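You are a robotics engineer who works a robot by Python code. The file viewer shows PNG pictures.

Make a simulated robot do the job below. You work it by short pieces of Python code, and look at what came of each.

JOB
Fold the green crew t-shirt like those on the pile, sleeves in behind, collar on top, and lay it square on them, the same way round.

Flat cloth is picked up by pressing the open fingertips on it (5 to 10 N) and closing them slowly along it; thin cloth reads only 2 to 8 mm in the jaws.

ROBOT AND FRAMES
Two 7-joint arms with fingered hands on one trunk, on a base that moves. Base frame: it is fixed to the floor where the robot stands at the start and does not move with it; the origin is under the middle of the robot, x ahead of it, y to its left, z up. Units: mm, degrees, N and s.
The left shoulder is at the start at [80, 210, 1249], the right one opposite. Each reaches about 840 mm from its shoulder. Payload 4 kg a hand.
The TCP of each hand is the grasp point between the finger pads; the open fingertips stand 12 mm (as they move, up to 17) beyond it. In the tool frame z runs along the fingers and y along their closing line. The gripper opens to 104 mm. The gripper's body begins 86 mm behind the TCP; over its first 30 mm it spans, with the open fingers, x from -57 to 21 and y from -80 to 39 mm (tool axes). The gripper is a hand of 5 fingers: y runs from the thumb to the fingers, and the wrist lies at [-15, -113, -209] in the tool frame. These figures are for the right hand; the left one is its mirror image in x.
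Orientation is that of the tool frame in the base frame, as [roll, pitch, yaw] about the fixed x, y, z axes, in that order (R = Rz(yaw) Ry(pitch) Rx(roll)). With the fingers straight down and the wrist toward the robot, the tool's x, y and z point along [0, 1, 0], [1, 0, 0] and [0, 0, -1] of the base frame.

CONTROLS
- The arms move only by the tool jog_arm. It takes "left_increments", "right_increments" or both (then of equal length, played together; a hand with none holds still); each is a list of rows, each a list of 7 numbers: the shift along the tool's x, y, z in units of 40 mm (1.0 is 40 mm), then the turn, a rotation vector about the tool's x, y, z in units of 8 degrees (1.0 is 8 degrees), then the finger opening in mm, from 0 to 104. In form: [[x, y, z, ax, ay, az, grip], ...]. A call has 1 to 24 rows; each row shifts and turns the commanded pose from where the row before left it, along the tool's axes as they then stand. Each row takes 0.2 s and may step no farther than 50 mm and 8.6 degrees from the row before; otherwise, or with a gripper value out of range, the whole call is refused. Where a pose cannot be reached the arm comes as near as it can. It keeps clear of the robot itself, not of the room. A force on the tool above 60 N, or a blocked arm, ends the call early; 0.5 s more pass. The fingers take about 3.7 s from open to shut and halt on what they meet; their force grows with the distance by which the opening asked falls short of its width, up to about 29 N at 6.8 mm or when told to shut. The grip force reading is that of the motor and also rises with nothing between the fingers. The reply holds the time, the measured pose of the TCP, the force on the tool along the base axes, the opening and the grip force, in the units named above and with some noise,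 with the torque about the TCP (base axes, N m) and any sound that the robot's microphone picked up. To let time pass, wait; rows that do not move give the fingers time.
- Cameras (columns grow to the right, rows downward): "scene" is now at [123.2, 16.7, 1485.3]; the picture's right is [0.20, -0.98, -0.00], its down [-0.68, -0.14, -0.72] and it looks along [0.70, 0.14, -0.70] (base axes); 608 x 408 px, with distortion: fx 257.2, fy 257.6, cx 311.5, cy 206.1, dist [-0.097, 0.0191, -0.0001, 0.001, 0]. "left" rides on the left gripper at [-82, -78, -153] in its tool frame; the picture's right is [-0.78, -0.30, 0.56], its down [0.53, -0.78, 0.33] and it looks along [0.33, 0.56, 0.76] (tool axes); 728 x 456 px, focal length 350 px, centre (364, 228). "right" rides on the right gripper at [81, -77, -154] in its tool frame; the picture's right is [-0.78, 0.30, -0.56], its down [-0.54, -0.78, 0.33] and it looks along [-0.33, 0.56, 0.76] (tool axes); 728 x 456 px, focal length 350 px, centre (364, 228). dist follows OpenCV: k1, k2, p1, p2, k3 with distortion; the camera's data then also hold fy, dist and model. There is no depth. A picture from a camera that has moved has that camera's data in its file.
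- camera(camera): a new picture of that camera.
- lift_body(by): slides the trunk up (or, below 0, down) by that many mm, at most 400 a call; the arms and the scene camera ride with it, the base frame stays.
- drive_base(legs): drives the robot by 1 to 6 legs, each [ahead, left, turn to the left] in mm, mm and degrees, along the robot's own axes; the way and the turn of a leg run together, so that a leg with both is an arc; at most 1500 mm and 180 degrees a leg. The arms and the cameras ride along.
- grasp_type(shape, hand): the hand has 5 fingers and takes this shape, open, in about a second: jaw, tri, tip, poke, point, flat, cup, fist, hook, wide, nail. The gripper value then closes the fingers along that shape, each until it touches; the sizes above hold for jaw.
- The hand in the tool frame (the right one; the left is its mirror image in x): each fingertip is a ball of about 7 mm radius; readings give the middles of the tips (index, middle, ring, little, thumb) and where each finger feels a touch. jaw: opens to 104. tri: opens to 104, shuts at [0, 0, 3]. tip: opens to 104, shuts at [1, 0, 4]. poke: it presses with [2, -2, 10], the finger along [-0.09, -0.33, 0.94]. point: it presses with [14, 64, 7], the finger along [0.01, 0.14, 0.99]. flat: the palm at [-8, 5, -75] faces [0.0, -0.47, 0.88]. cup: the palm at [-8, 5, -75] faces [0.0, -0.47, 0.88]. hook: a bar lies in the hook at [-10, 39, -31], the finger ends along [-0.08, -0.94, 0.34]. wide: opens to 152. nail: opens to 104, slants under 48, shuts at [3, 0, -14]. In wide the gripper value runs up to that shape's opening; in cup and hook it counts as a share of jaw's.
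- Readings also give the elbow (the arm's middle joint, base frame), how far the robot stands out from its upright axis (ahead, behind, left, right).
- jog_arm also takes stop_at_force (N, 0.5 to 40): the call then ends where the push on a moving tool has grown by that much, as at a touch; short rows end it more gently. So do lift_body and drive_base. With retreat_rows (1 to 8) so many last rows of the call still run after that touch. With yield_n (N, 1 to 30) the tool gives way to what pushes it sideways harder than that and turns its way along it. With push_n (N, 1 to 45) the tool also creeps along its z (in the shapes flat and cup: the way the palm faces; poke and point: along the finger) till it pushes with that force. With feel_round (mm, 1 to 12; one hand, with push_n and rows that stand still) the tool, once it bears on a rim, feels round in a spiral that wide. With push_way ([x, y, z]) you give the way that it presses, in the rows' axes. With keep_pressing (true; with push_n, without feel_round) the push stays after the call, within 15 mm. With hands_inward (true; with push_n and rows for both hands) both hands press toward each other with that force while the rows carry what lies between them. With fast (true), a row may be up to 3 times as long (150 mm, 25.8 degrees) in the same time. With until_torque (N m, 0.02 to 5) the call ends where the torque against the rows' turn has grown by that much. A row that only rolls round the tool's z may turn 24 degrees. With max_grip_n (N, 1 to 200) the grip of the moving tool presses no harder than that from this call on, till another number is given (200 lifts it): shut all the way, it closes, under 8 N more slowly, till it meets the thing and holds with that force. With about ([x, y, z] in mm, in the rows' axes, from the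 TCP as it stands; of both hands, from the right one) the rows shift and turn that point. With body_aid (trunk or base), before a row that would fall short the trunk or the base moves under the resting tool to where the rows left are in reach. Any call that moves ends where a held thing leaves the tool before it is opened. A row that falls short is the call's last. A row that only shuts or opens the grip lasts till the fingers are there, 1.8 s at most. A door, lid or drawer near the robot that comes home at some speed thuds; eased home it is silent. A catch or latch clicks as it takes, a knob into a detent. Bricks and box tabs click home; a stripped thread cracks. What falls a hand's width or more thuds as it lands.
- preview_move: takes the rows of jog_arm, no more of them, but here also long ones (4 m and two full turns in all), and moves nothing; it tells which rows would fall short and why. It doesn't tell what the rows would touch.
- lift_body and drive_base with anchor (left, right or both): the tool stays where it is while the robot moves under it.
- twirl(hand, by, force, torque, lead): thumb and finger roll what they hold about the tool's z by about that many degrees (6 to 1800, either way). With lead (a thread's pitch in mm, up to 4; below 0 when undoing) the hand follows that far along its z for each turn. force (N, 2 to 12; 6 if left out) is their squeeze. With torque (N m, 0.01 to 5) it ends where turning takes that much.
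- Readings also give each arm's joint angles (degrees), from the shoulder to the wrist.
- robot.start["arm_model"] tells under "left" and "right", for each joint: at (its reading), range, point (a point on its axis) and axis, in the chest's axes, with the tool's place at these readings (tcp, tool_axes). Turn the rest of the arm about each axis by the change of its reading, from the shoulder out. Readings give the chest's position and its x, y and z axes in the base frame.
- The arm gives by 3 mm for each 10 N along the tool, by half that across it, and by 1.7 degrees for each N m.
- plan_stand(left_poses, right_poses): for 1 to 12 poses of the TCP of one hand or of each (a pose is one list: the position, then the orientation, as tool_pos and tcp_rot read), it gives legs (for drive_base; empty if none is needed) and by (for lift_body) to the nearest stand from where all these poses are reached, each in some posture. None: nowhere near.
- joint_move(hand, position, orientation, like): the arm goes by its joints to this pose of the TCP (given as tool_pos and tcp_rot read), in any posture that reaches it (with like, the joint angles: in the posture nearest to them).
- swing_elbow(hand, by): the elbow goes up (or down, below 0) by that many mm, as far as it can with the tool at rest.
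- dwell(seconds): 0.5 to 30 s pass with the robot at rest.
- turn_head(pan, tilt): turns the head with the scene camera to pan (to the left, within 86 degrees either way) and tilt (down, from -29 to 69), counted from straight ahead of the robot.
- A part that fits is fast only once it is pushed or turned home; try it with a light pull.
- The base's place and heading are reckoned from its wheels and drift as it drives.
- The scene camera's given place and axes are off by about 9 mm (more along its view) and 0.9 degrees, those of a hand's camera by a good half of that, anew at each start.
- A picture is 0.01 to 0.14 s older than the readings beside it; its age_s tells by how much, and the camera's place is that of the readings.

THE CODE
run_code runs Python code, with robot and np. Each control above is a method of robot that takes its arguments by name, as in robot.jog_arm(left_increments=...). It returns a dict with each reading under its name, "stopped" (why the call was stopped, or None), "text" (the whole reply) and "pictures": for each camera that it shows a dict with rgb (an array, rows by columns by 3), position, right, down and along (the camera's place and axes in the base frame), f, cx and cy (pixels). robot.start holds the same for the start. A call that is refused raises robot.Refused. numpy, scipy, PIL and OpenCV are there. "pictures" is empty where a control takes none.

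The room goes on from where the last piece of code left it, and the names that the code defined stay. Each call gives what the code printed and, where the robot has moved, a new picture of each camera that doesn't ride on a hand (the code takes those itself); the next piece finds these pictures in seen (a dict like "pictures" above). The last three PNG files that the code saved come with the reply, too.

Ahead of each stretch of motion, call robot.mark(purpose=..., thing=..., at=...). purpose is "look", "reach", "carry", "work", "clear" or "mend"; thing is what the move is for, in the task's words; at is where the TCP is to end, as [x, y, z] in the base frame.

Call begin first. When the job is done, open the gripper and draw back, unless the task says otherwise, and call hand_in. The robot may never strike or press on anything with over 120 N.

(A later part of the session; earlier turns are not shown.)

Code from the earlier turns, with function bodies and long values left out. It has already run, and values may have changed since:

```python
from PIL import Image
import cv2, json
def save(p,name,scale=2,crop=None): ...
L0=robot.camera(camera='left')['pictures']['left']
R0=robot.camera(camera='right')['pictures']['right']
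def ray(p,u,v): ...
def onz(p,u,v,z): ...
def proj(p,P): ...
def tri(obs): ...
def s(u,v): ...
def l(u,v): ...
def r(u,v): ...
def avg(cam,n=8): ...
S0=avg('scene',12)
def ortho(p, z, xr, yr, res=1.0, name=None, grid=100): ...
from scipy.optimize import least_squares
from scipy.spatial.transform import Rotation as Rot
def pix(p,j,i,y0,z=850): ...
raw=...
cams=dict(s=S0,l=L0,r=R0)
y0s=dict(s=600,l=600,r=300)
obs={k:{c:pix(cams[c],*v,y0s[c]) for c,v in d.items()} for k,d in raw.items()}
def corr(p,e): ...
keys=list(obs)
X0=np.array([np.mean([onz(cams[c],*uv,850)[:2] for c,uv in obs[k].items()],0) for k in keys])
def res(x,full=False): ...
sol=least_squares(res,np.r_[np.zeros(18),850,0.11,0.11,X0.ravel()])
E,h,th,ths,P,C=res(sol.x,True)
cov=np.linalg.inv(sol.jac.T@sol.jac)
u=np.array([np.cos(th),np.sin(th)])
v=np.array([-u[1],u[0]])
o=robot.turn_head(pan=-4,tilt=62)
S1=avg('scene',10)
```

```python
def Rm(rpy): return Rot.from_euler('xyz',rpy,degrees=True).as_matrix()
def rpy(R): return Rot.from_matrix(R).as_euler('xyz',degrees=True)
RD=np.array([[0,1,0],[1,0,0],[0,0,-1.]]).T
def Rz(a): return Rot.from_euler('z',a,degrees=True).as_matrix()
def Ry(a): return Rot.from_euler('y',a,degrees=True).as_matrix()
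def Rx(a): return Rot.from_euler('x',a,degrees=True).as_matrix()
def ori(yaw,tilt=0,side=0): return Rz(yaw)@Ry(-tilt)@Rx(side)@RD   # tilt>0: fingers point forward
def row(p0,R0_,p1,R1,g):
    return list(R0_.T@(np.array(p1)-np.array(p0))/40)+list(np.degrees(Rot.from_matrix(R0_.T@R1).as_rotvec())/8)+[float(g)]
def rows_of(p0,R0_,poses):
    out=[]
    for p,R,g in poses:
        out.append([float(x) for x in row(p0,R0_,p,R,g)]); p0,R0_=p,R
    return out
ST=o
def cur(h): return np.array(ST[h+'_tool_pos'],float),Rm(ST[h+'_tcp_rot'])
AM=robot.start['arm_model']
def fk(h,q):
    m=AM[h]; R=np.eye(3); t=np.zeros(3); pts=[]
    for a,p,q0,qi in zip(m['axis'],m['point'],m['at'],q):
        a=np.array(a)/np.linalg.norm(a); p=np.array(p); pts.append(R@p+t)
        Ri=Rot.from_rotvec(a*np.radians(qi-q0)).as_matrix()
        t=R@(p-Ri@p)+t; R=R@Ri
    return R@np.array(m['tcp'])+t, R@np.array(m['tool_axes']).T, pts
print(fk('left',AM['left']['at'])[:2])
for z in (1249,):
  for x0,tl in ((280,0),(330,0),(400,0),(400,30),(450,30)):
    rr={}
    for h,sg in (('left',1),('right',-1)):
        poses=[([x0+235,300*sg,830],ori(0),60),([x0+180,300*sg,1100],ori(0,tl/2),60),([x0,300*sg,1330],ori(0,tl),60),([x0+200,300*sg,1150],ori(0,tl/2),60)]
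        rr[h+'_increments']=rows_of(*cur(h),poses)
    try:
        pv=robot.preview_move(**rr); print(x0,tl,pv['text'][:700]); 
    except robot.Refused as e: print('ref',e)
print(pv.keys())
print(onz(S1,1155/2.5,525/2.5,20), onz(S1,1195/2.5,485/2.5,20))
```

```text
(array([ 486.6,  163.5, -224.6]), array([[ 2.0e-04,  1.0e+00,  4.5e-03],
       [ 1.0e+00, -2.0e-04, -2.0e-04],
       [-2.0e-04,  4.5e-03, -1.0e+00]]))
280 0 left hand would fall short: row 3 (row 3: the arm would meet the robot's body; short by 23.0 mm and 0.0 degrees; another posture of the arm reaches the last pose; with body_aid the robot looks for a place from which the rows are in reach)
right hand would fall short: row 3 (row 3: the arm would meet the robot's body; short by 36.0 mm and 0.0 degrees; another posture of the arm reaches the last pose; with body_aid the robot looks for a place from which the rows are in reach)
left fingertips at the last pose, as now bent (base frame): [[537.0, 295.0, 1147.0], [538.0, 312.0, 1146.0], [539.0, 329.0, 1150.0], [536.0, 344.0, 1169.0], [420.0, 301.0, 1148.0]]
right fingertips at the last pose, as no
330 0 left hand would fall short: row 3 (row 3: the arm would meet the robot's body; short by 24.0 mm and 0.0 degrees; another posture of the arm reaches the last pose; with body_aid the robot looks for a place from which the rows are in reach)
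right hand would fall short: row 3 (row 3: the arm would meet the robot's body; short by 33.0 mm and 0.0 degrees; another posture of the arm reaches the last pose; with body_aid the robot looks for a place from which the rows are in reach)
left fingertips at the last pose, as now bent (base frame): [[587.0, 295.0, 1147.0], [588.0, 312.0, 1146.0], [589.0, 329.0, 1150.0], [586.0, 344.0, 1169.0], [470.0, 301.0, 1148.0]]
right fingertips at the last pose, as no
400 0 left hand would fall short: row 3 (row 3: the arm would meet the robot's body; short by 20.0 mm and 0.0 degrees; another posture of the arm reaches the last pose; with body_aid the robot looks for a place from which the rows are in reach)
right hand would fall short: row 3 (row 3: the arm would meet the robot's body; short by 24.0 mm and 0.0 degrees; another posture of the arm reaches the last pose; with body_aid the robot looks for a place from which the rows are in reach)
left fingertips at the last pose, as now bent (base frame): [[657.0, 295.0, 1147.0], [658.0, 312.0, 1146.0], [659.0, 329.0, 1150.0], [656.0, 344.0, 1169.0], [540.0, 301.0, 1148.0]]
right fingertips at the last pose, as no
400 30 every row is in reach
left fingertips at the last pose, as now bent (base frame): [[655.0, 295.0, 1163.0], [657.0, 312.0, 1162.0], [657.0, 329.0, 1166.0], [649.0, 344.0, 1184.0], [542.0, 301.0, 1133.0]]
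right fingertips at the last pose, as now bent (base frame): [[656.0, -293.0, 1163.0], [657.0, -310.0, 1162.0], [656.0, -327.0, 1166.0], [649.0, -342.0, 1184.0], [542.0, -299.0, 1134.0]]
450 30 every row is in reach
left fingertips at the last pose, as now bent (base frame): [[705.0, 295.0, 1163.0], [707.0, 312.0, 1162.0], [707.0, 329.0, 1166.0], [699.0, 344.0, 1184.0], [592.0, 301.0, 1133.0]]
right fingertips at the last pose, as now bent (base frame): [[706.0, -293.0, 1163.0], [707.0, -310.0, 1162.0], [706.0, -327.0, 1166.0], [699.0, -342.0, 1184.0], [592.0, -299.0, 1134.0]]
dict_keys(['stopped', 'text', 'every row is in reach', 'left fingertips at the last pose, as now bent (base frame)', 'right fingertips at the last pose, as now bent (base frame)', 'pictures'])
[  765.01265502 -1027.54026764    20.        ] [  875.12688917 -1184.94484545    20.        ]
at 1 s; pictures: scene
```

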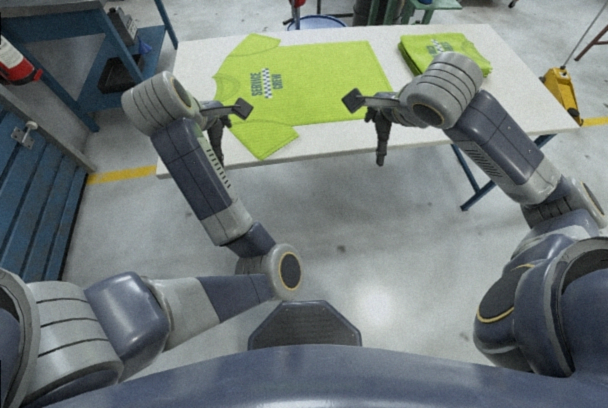

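```python
def prev(PL=None,PR=None,n=400):
    rr={}
    if PL: rr['left_increments']=rows_of(*cur('left'),PL)
    if PR: rr['right_increments']=rows_of(*cur('right'),PR)
    try:
        pv=robot.preview_move(**rr); t=pv['text']
        return ' | '.join(l[:n] for l in t.split('\n') if 'fingertips' not in l)
    except robot.Refused as e: return 'ref '+str(e)
def mirror(poses):
    M=np.diag([1,-1,1.]); 
    return [(M@np.array(p,float),M@R@np.diag([-1,1,1.]),g) for p,R,g in poses]
for x0,tl,yw in ((280,20,0),(280,35,0),(330,20,0),(330,35,0),(330,50,0),(300,35,-15),(360,30,0)):
    PL=[([x0+235,300,830],ori(0),60),([x0+180,300,1100],ori(yw/2,tl/2),60),([x0,300,1330],ori(yw,tl),60),([x0+200,300,1150],ori(yw/2,tl/2),60)]
    print(x0,tl,yw,prev(PL,mirror(PL),150))
for z in (840,940):
  for x1,tl in ((720,0),(760,0),(800,0),(780,15),(820,15),(820,30),(860,30)):
    PL=[([560,300,z],ori(0),60),([x1,300,z],ori(0,tl),60)]
    print(z,x1,tl,prev(PL,None,150))
```

```text
280 20 0 every row is in reach
280 35 0 every row is in reach
330 20 0 every row is in reach
330 35 0 every row is in reach
330 50 0 every row is in reach
300 35 -15 every row is in reach
360 30 0 every row is in reach
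840 720 0 every row is in reach
840 760 0 left hand would fall short: row 2 (row 2: joint 4 at its end (1 is at the shoulder); short by 10.0 mm and 0.0 degrees; the last pose is in reach with 
840 800 0 left hand would fall short: row 2 (row 2: joint 4 at its end (1 is at the shoulder); short by 50.0 mm and 0.0 degrees; no clear posture reaches the la
840 780 15 every row is in reach
840 820 15 left hand would fall short: row 2 (row 2: joint 4 at its end (1 is at the shoulder); short by 39.0 mm and 2.0 degrees; the last pose is in reach with 
840 820 30 left hand would fall short: row 2 (row 2: joint 4 at its end (1 is at the shoulder); short by 20.0 mm and 2.0 degrees; the last pose is in reach with 
840 860 30 left hand would fall short: row 2 (row 2: joint 4 at its end (1 is at the shoulder); short by 63.0 mm and 6.0 degrees; the last pose is in reach with 
940 720 0 every row is in reach
940 760 0 every row is in reach
940 800 0 left hand would fall short: row 2 (row 2: joint 4 at its end (1 is at the shoulder); short by 23.0 mm and 0.0 degrees; no clear posture reaches the la
940 780 15 every row is in reach
940 820 15 every row is in reach
940 820 30 every row is in reach
940 860 30 left hand would fall short: row 2 (row 2: joint 4 at its end (1 is at the shoulder); short by 18.0 mm and 2.0 degrees; the last pose is in reach with
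at 1 s; pictures: scene
```

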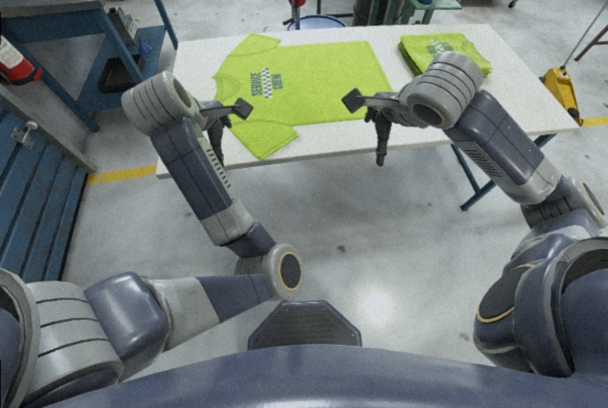

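```python
robot.mark(purpose='reach',thing='green crew t-shirt',at=[830,110,1022])
ST=robot.drive_base(legs=[[353.7,-121.6,6.3]])
print(ST['text'])
S2=avg('scene',10); L2=avg('left',3); R2=avg('right',3)
save(S2,'s2.png',2.5); save(L2,'l2.png',1.5); save(R2,'r2.png',1.5)
```

```text
time: 4.3
left_tool_pos: [826.4, 110.7, 1022.0]
left_tcp_rot: [-179.9, -0.1, 96.2]
left_force: [0.7, -0.3, -1.2]
left_torque: [0.01, 0.0, 0.0]
left_finger_gap: 103.7
left_grip_force: 0.1
left_shape: jaw
left_fingertips: [[-6.1, 57.9, 3.4], [10.9, 58.8, 4.3], [27.6, 60.0, -0.4], [43.3, 57.1, -19.6], [0.2, -59.2, 1.6]]
left_joint angles: [-48.1, 43.5, 53.0, 113.0, -28.8, -98.4, -23.4]
left_elbow: [547.0, -30.0, 1023.0]
right_tool_pos: [834.8, -218.0, 1054.0]
right_tcp_rot: [-179.8, -0.1, 96.2]
right_force: [-0.2, -0.8, -0.8]
right_torque: [0.27, 0.07, 0.08]
right_finger_gap: 103.7
right_grip_force: 0.0
right_shape: jaw
right_fingertips: [[5.7, 57.8, 3.0], [-11.7, 58.5, 3.7], [-27.7, 59.2, 0.4], [-43.2, 56.8, -19.4], [0.0, -59.0, 2.5]]
right_joint angles: [48.1, 66.7, -70.8, 118.7, 44.1, -97.1, 53.4]
right_elbow: [646.0, -500.0, 1125.0]
trunk travel left (down, up): [-624.0, 216.0]
robot x, y, heading: [353.0, -102.3, 6.0]
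stands out: [570.0, 270.0, 300.0, 500.0]
chest position: [358.0, -103.8, 1248.9]
chest axes: [[0.9942, 0.1072, -0.0031], [-0.1072, 0.9942, 0.001], [0.0032, -0.0007, 1.0]]
head pan, tilt: [-4.0, 62.1]
at 4 s; pictures: scene, s2.png, l2.png, r2.png
```

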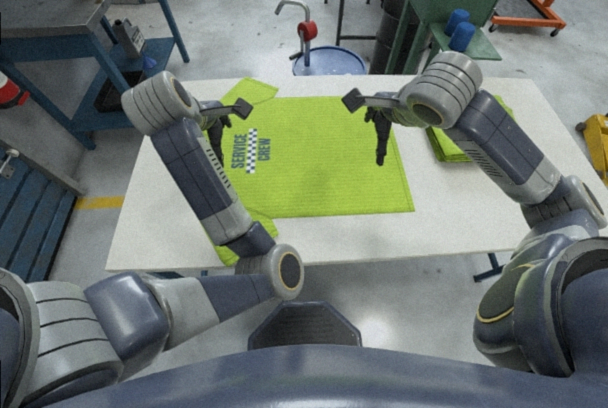

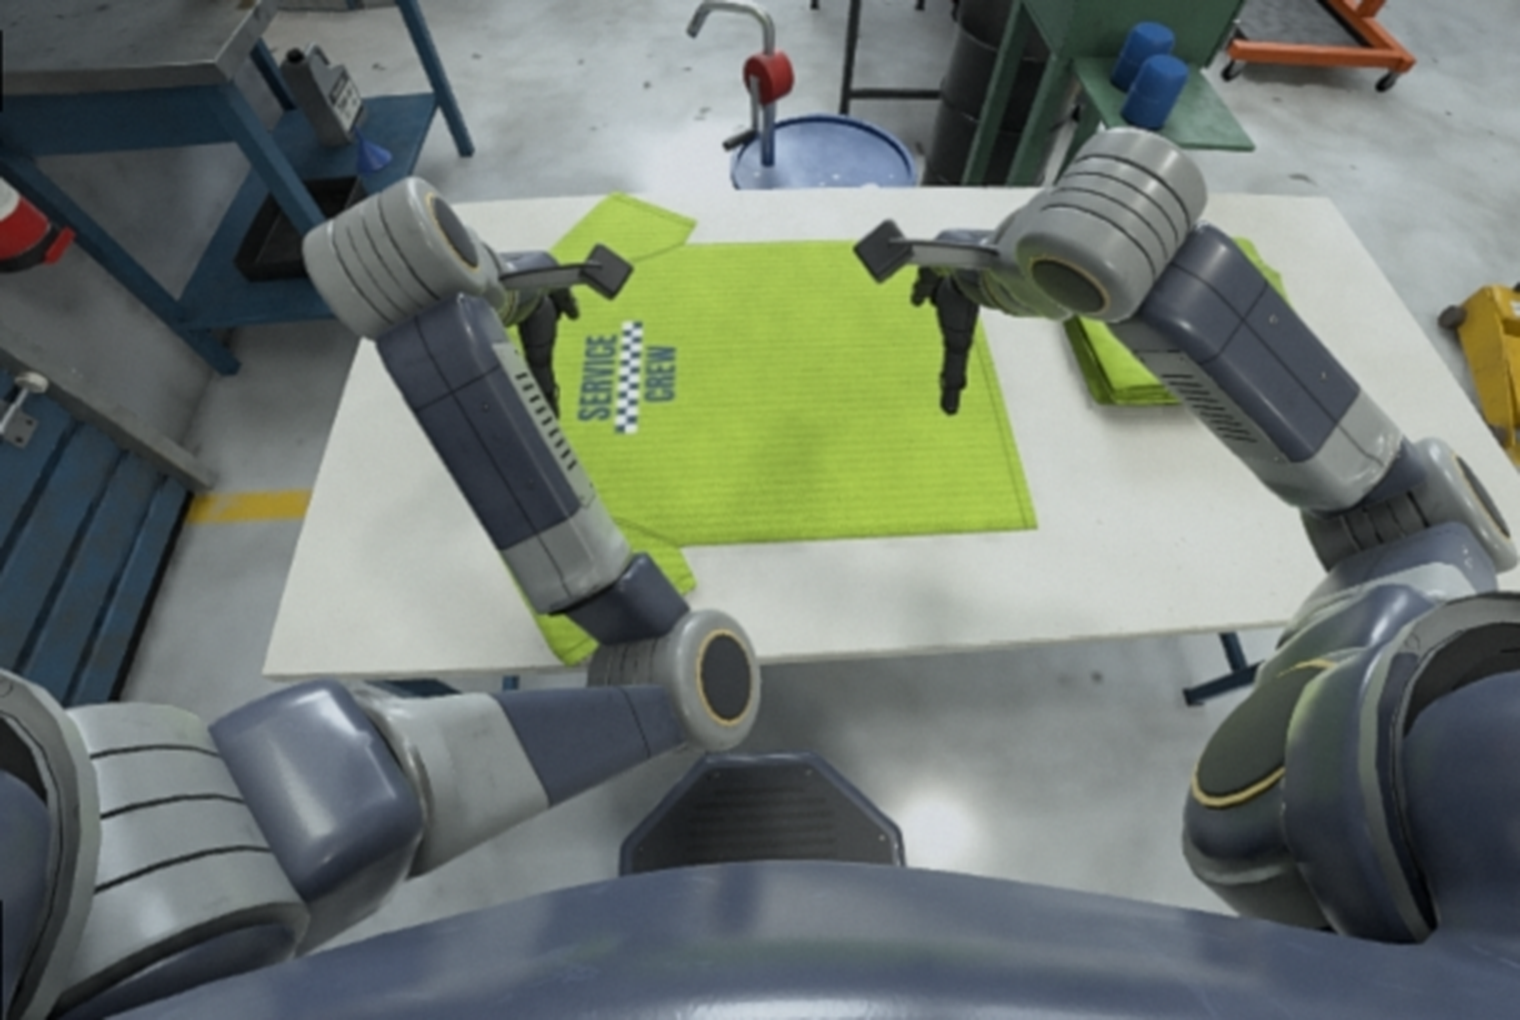

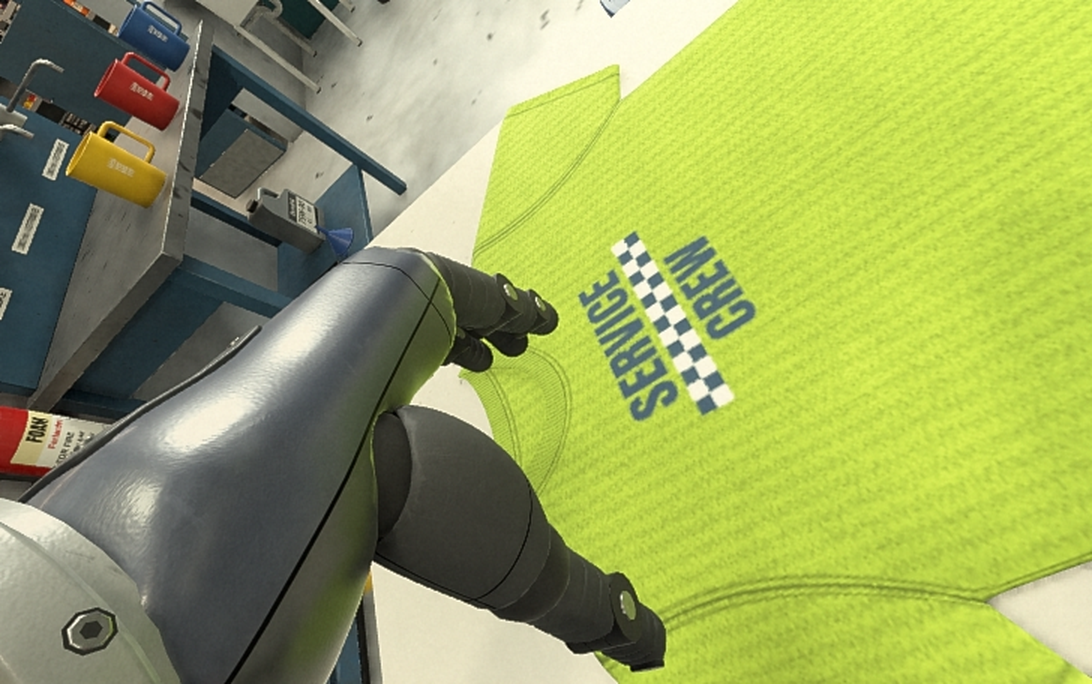

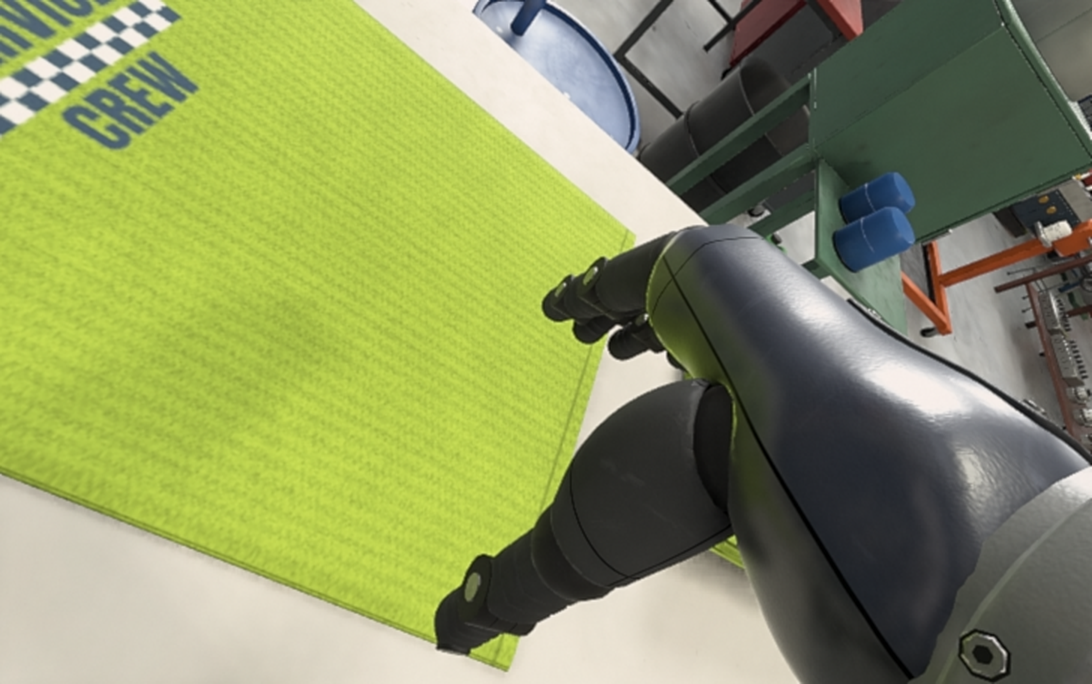

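```python
def a(p,u,v,sc): return np.array([(u+.5)/sc-.5,(v+.5)/sc-.5])
views={'s':(S0,'s',0),'l':(L0,'l',0),'r':(R0,'r',0),'s1':(S1,'s',0),'s2':(S2,'s',1),'l2':(L2,'l',1),'r2':(R2,'r',1)}
new={
's1':(2.5,dict(nst=(654,401),nsb=(748,340),nap=(729,315),fcol=(529,191),fhem=(919,101),tfl=(445,104),tfr=(1219,60),fst=(636,84),fsb=(702,98),tnl=(391,435),c1=(655,170),c2=(671,169),c3=(661,245),c4=(680,244),tnr=(1450,318))),
's2':(2.5,dict(nsb=(697,588),nap=(682,547),nhem=(1037,528),tfr=(1327,197),fst=(614,193),fsb=(697,222),fap=(688,244),tnl=(263,673),c1=(623,322),c2=(643,321),c3=(615,433),c4=(636,433))),
'l2':(1.5,dict(fst=(510,109),fsb=(619,64),fap=(620,101),nap=(986,601),c1=(611,246),c2=(634,232),c3=(702,414),c4=(734,399),fcol=(459,377))),
'r2':(1.5,dict(fhem=(635,235),nhem=(509,672),c2=(180,16))),
}
for vn,(sc,d) in new.items():
    for k,uv in d.items(): obs.setdefault(k,{})[vn]=a(None,*uv,sc)
keys=list(obs)
X0=np.array([np.mean([onz(views[c][0],*uv,820)[:2] for c,uv in obs[k].items()],0) for k in keys])
def shift(p,d):
    q=dict(p); R=Rz(d[2]); c=np.array([353,-102,0.])
    q['position']=c+R@(np.array(p['position'])-c)+[d[0],d[1],0]
    for k in ('right','down','along'): q[k]=R@np.array(p[k])
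    return q
def res(x,full=False):
    E=dict(s=x[0:6],l=x[6:12],r=x[12:18]); h=x[18]; th=x[19]; ths=x[20]; d=x[21:24]; P=dict(zip(keys,x[24:].reshape(-1,2)))
    C={n:(corr(p,E[c]) if m else shift(corr(p,E[c]),d)) for n,(p,c,m) in views.items()}; r=[]
    for k in keys:
        for c,uv in obs[k].items():
            r+=list((proj(C[c],[*P[k],h+(0 if k[0] in 'te' else 3)])[0]-uv)/(0.6 if c[0]=='s' else 0.8))
    r+=list(E['s'][:3]/[5,5,9])+list(E['s'][3:]/0.55)+list(d/[5,5,0.4])
    for c in 'lr': r+=list(E[c][:3]/[3,3,5])+list(E[c][3:]/0.33)
    u=np.array([np.cos(th),np.sin(th)]); v=np.array([-u[1],u[0]])
    r+=[(P['tfl']-P['tfr'])@u/2,(P['tfl']-P['tnl'])@v/2,(P['tfr']-P['tnr'])@v/2]+[(P[k]-P['tnl'])@u/2 for k in keys if k[0]=='e' or k=='tnr']
    u=np.array([np.cos(ths),np.sin(ths)]); v=np.array([-u[1],u[0]])
    mid=(P['ncol']+P['fcol'])@u/2
    for a_,b in [('nst','fst'),('nsb','fsb'),('nap','fap'),('ncol','fcol'),('nsh','fsh'),('c3','c1'),('c4','c2'),('nhem','fhem')]:
        r+=[(P[a_]-P[b])@v/4,((P[a_]+P[b])@u/2-mid)/4]
    if full: return E,h,th,ths,P,C
    return np.array(r)
sol=least_squares(res,np.r_[np.zeros(18),820,0.11,0.11,0,0,0,X0.ravel()],loss='soft_l1')
E,h,th,ths,P,C=res(sol.x,True)
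cov=np.linalg.inv(sol.jac.T@sol.jac)
print('cost',sol.cost,len(sol.fun),'h',h,np.sqrt(cov[18,18]),np.degrees([th,ths]),sol.x[21:24])
for c in E: print(c,E[c].round(2))
u=np.array([np.cos(th),np.sin(th)]); v=np.array([-u[1],u[0]])
for k in keys: print(k,np.round([P[k]@u,P[k]@v]),end='; ')
TH=float(np.degrees(th)); H=float(h)
def B(u,v,z): return Rz(TH)@np.array([u,v,z],float)
def T(p): return Rz(-TH)@np.array(p,float)
def toT(p):
    q=dict(p)
    for k in ('position','right','down','along'): q[k]=T(p[k])
    return q
# pile top: find height where the checker band is as long as on the flat shirt
for z in (870,890):
    ims=[ortho(toT(C[n]),z,(830,1230),(-1000,-500),0.7,None,50) for n in ('s','r')]
    Image.fromarray(np.hstack(ims)).save(f'p{z}.png')
```

```text
cost 35.28339529368979 220 h 804.3185590622286 5.438239723937639 [6.53041382 6.6070345 ] [ 0.98095652 -0.40477582  0.16883383]
s [-0.69  1.71 -2.54 -0.84  0.71 -1.37]
l [-3.62  0.29  0.51 -0.19 -1.07 -0.02]
r [ 0.98  3.5   2.76 -0.3   0.29 -0.04]
nst [610.  43.]; nsb [693. -87.]; nap [739. -71.]; ncol [909. 213.]; fcol [1060.  215.]; c1 [1079.   12.]; c2 [1077.  -13.]; c3 [897.  12.]; c4 [895. -14.]; fhem [1229. -477.]; tfl [1359.  382.]; tfr [ 1360. -1193.]; fst [1358.   42.]; fsb [1280.  -87.]; fap [1230.  -68.]; fsh [1197.  154.]; nsh [778. 157.]; tnl [613. 379.]; e1 [613. 127.]; e2 [ 612. -303.]; e3 [ 613. -941.]; e4 [613. 243.]; e5 [ 613. -219.]; e6 [613.  79.]; e7 [ 613. -428.]; h1 [ 829. -480.]; h2 [ 909. -479.]; n1 [ 740. -271.]; n2 [ 740. -208.]; n3 [ 741. -356.]; tnr [  612. -1194.]; nhem [ 742. -479.];
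at 4 s; pictures: p870.png, p890.png
```

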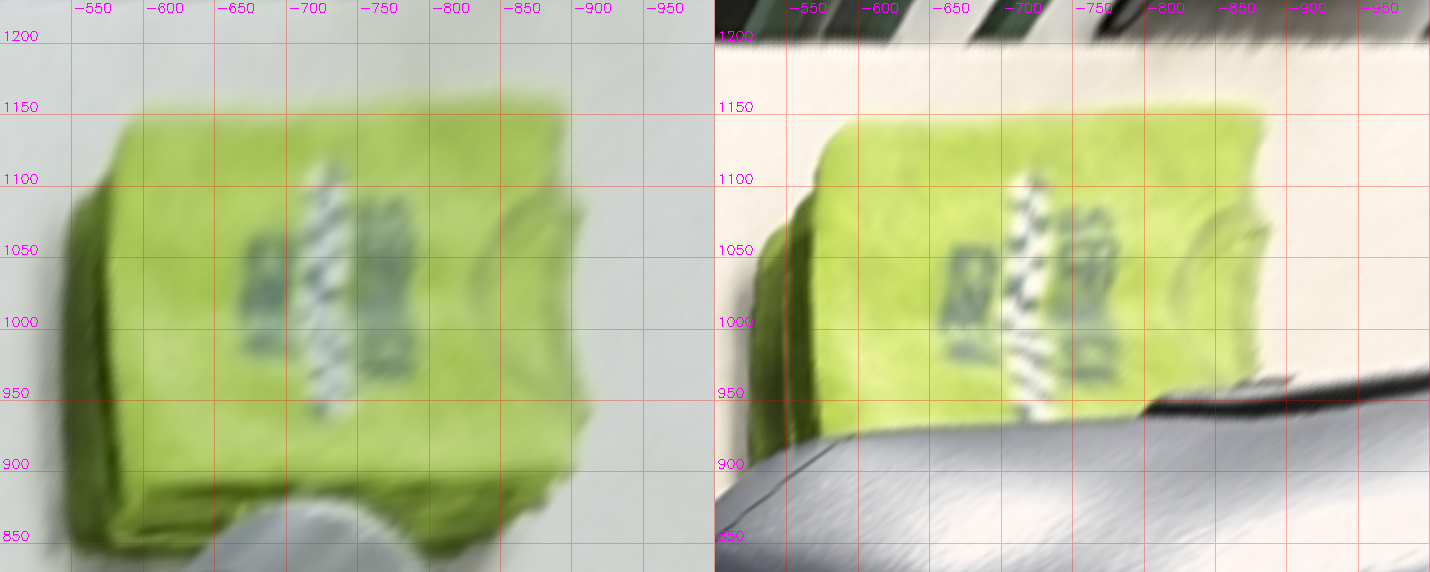

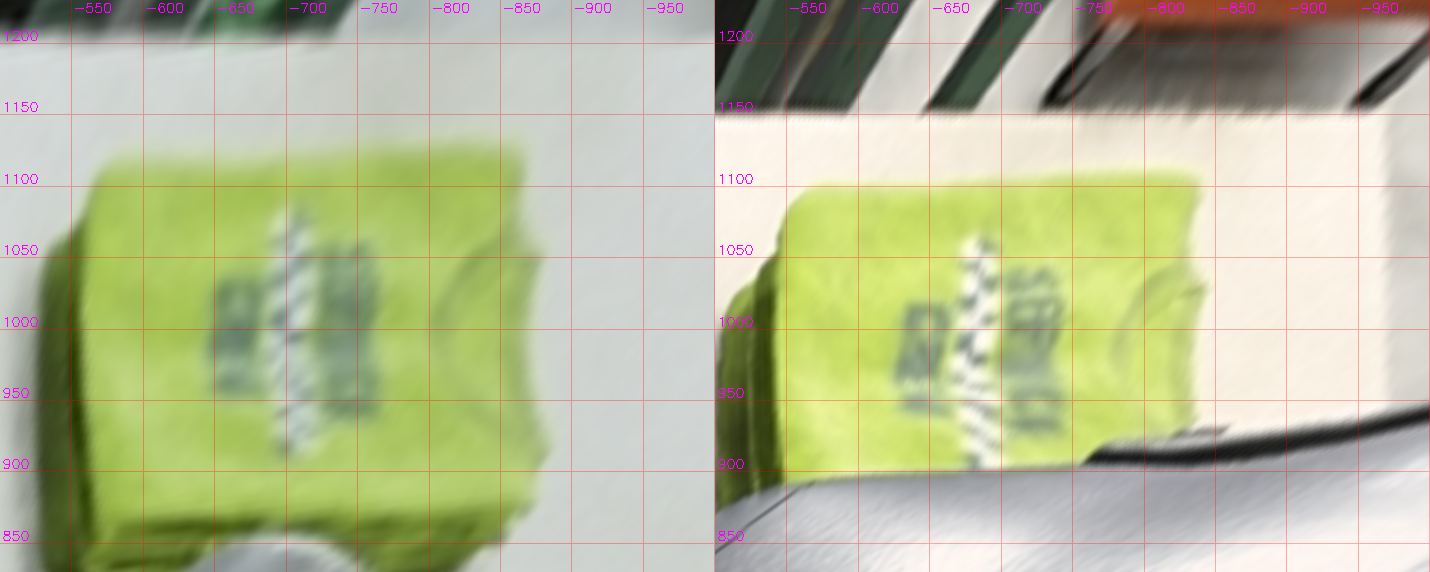

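```python
def O(yaw=0,tilt=0,side=0): return ori(TH+yaw,tilt,side)
def show(o):
    for h in ('left','right'):
        print(h,'T',T(o[h+'_tool_pos']).round(1),'rot',o[h+'_tcp_rot'],'F',T(o[h+'_force']).round(1),'gap',o[h+'_finger_gap'],'grip',o[h+'_grip_force'],'elbow',T(o[h+'_elbow']).round(0),'q',o[h+'_joint angles'])
    print('t',o['time'],'stopped',o['stopped'],'chest',T(o['chest position']).round(0),o['robot x, y, heading'])
    ex=[l for l in o['text'].split('\n') if not any(l.startswith(k) for k in ('time','left_t','right_t','left_f','right_f','left_g','right_g','left_s','right_s','left_j','right_j','left_e','right_e','trunk','robot x','stands','chest','head'))]
    if ex: print(ex)
pL=B(845,150,950)
robot.mark(purpose='reach',thing='green crew t-shirt',at=list(pL))
ST=robot.joint_move(hand='left',position=[float(x) for x in pL],orientation=[float(x) for x in rpy(O())],like=[48,60,-60,115,44,-95,50])
show(ST)
```

```text
left T [845.1 150.2 949.8] rot [-179.8, 0.1, 96.6] F [-0.1  0.5  0.3] gap 103.7 grip 0.0 elbow [ 477.  264. 1030.] q [69.3, 44.2, -71.8, 104.5, 34.8, -77.7, 17.4]
right T [ 803.6 -310.3 1054.7] rot [-179.9, 0.0, 96.2] F [ 0.5 -0.6  0. ] gap 103.7 grip 0.1 elbow [ 585. -570. 1125.] q [48.2, 66.6, -70.9, 118.8, 44.0, -97.0, 53.4]
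t 9.3 stopped None chest [ 343. -142. 1250.] [353.1, -102.4, 6.0]
at 9 s; pictures: scene
```

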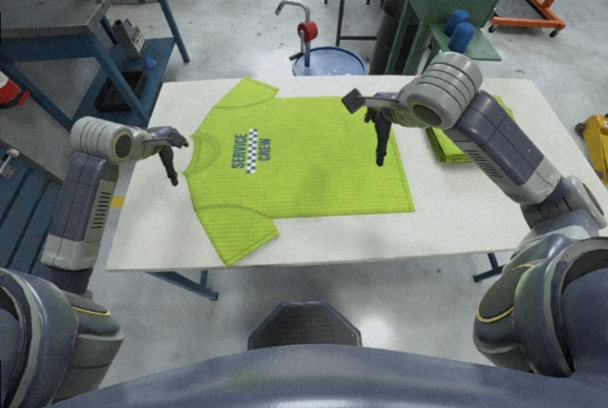

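```python
from scipy.interpolate import PchipInterpolator, CubicSpline
from scipy.spatial.transform import Slerp
def plan(paths,step=40,rstep=7.0,n=None,ease=True,start=None):
    """paths: {hand:[(p,R,g),...]} keys of equal count; returns {hand:[poses]} sampled together"""
    F={}; K=None
    for h,ks in paths.items():
        p0,R0_=cur(h) if start is None else start[h][:2]
        g0=GRIP[h] if start is None else start[h][2]
        F[h]=[(p0,R0_,g0)]+list(ks); K=len(F[h])
    seg=np.array([max(max(np.linalg.norm(np.array(F[h][i+1][0])-F[h][i][0])/step,np.degrees(Rot.from_matrix(F[h][i][1].T@F[h][i+1][1]).magnitude())/rstep) for h in F) for i in range(K-1)])+1e-3
    t=np.r_[0,np.cumsum(seg)]
    N=n or int(np.ceil(t[-1]*1.04+(2 if ease else 0)))
    w=np.ones(N)
    if ease and N>=4: w[0]=w[-1]=0.35; w[1]=w[-2]=0.75
    ts=np.minimum(np.cumsum(w)/w.sum()*t[-1],t[-1]); out={}
    for h in F:
        pp=PchipInterpolator(t,np.array([k[0] for k in F[h]],float))(ts)
        RR=Slerp(t,Rot.from_matrix([k[1] for k in F[h]]))(ts).as_matrix()
        gg=np.interp(ts,t,[k[2] for k in F[h]])
        out[h]=list(zip(pp,RR,gg))
    return out
GRIP={'left':104,'right':104}
def pv(pl,n=300): return prev(pl.get('left'),pl.get('right'),n)
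def go(pl,**kw):
    global ST
    N=len(next(iter(pl.values()))); 
    RW={h:rows_of(*cur(h),pl[h]) for h in pl}
    for i in range(0,N,24):
        ST=robot.jog_arm(**{h+'_increments':RW[h][i:i+24] for h in pl},**kw)
        if ST['stopped']: break
    for h in pl: GRIP[h]=float(pl[h][-1][2])
    show(ST); return ST
def cam(n,k=3): return toT(corr(avg(n,k),E[n[0]]))
UP1=852
pl=plan({'left':[(B(UP1,150,845),O(),60)],'right':[(B(UP1,-443,845),O(),60)]},step=36)
print(len(pl['left']),pv(pl))
robot.mark(purpose='reach',thing='green crew t-shirt',at=list(B(UP1,150,816)))
go(pl)
L3=cam('left'); R3=cam('right'); S3=cam('scene',8)
ortho(L3,H+3,(650,1150),(-150,300),0.6,'a.png',50); ortho(R3,H+3,(650,1150),(-600,-150),0.6,'b.png',50); ortho(S3,H+3,(550,1400),(-1000,400),1,'c.png',100)
```

```text
10 every row is in reach
left T [852.1 149.9 845.1] rot [179.8, 0.1, 96.6] F [ 0.6 -1.4  0.1] gap 60.6 grip 0.0 elbow [448. 230. 997.] q [74.3, 33.6, -80.9, 93.5, 26.4, -61.3, 11.8]
right T [ 851.3 -443.4  845. ] rot [-179.8, 0.0, 96.6] F [ 0.9 -0.4  0.4] gap 59.4 grip 0.0 elbow [ 460. -577. 1052.] q [74.1, 48.9, -94.6, 92.4, 33.8, -53.9, 25.3]
t 12.5 stopped None chest [ 342. -143. 1248.] [353.1, -102.4, 6.0]
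["left joints allow a turn about the tool's z of: [170.0, -110.0]", "right joints allow a turn about the tool's z of: [160.0, -170.0]"]
at 13 s; pictures: scene, a.png, b.png, c.png
```

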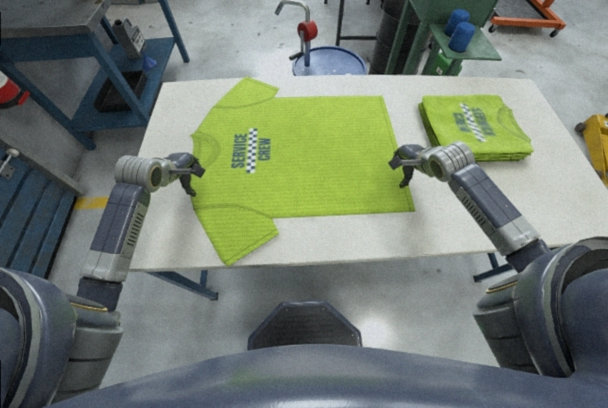

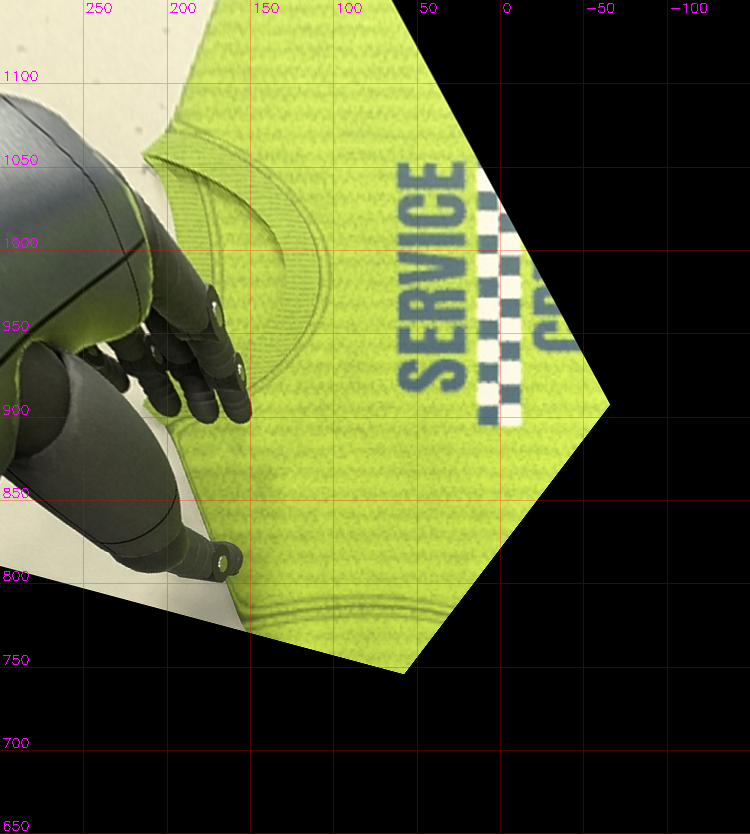

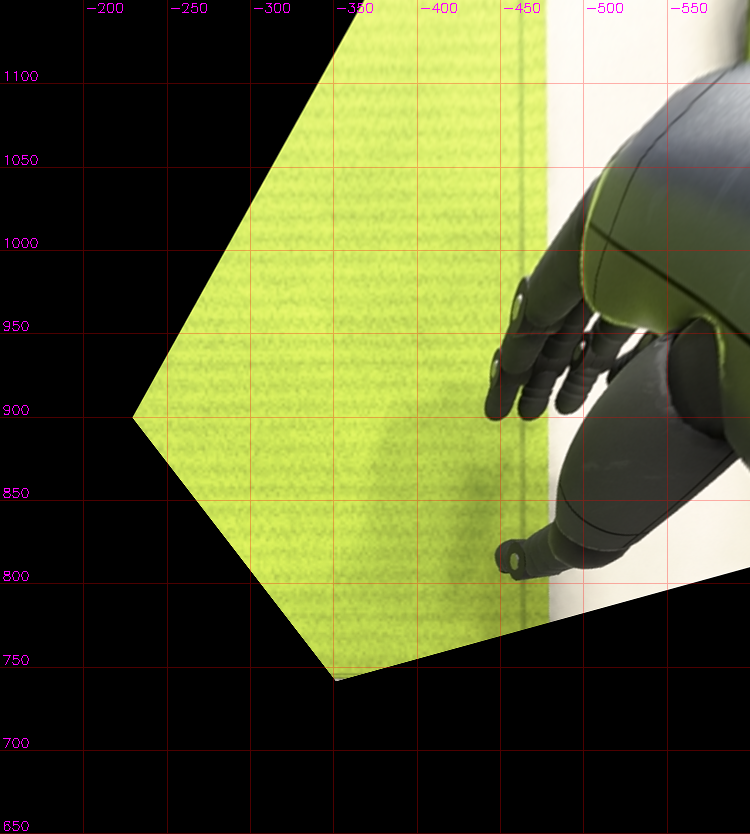

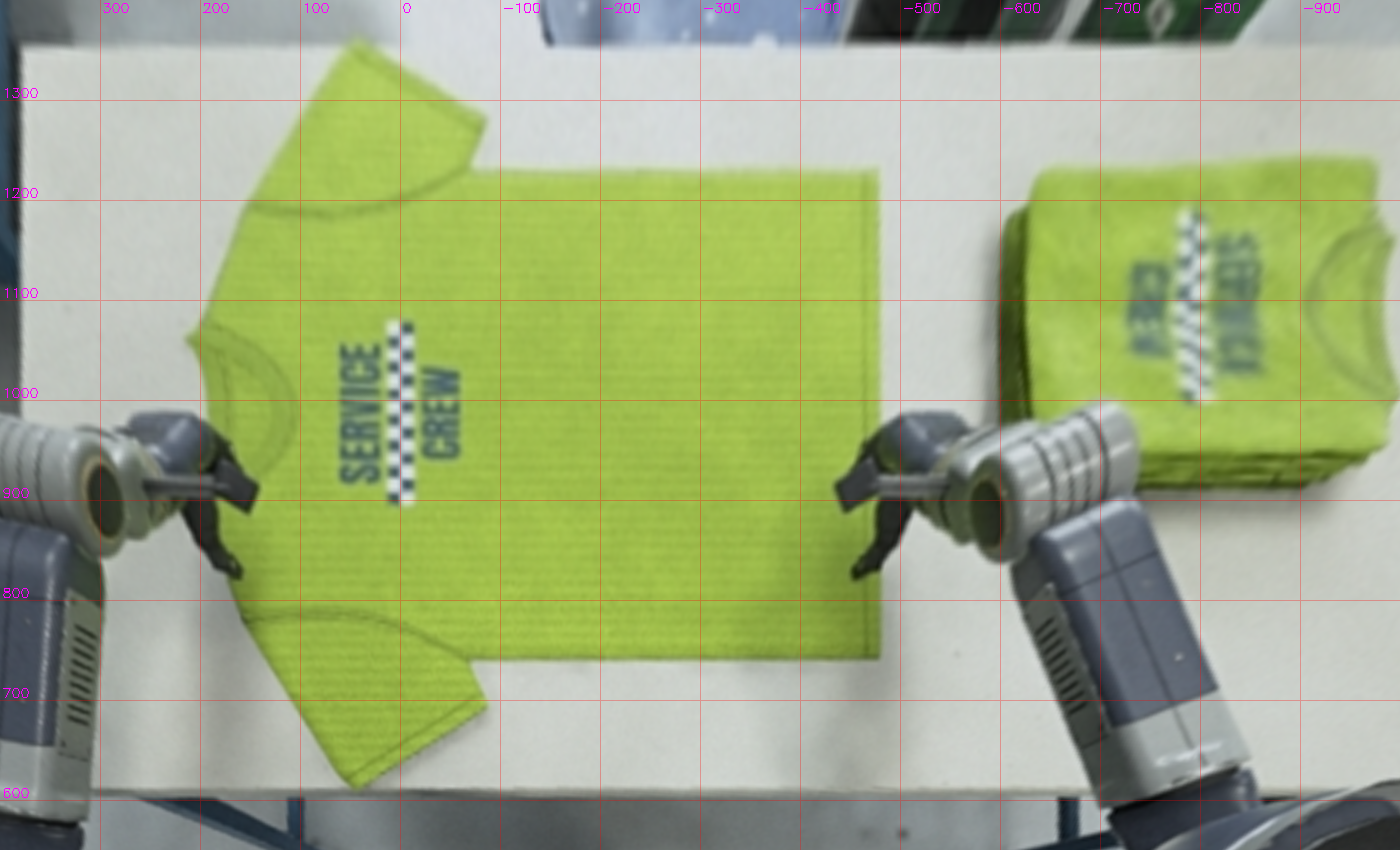

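```python
save(L3,'a.png',4,(250,100,520,330)); save(R3,'b.png',2); 
Image.fromarray(np.hstack([np.asarray(Image.fromarray(L0['rgb']).crop((440,70,560,240)).resize((720,1020),Image.LANCZOS)),np.asarray(Image.fromarray(R2['rgb'].astype(np.uint8)).crop((270,286,390,456)).resize((720,1020),Image.LANCZOS))])).save('c.png')
```

```text
at 13 s; pictures: a.png, b.png, c.png
```

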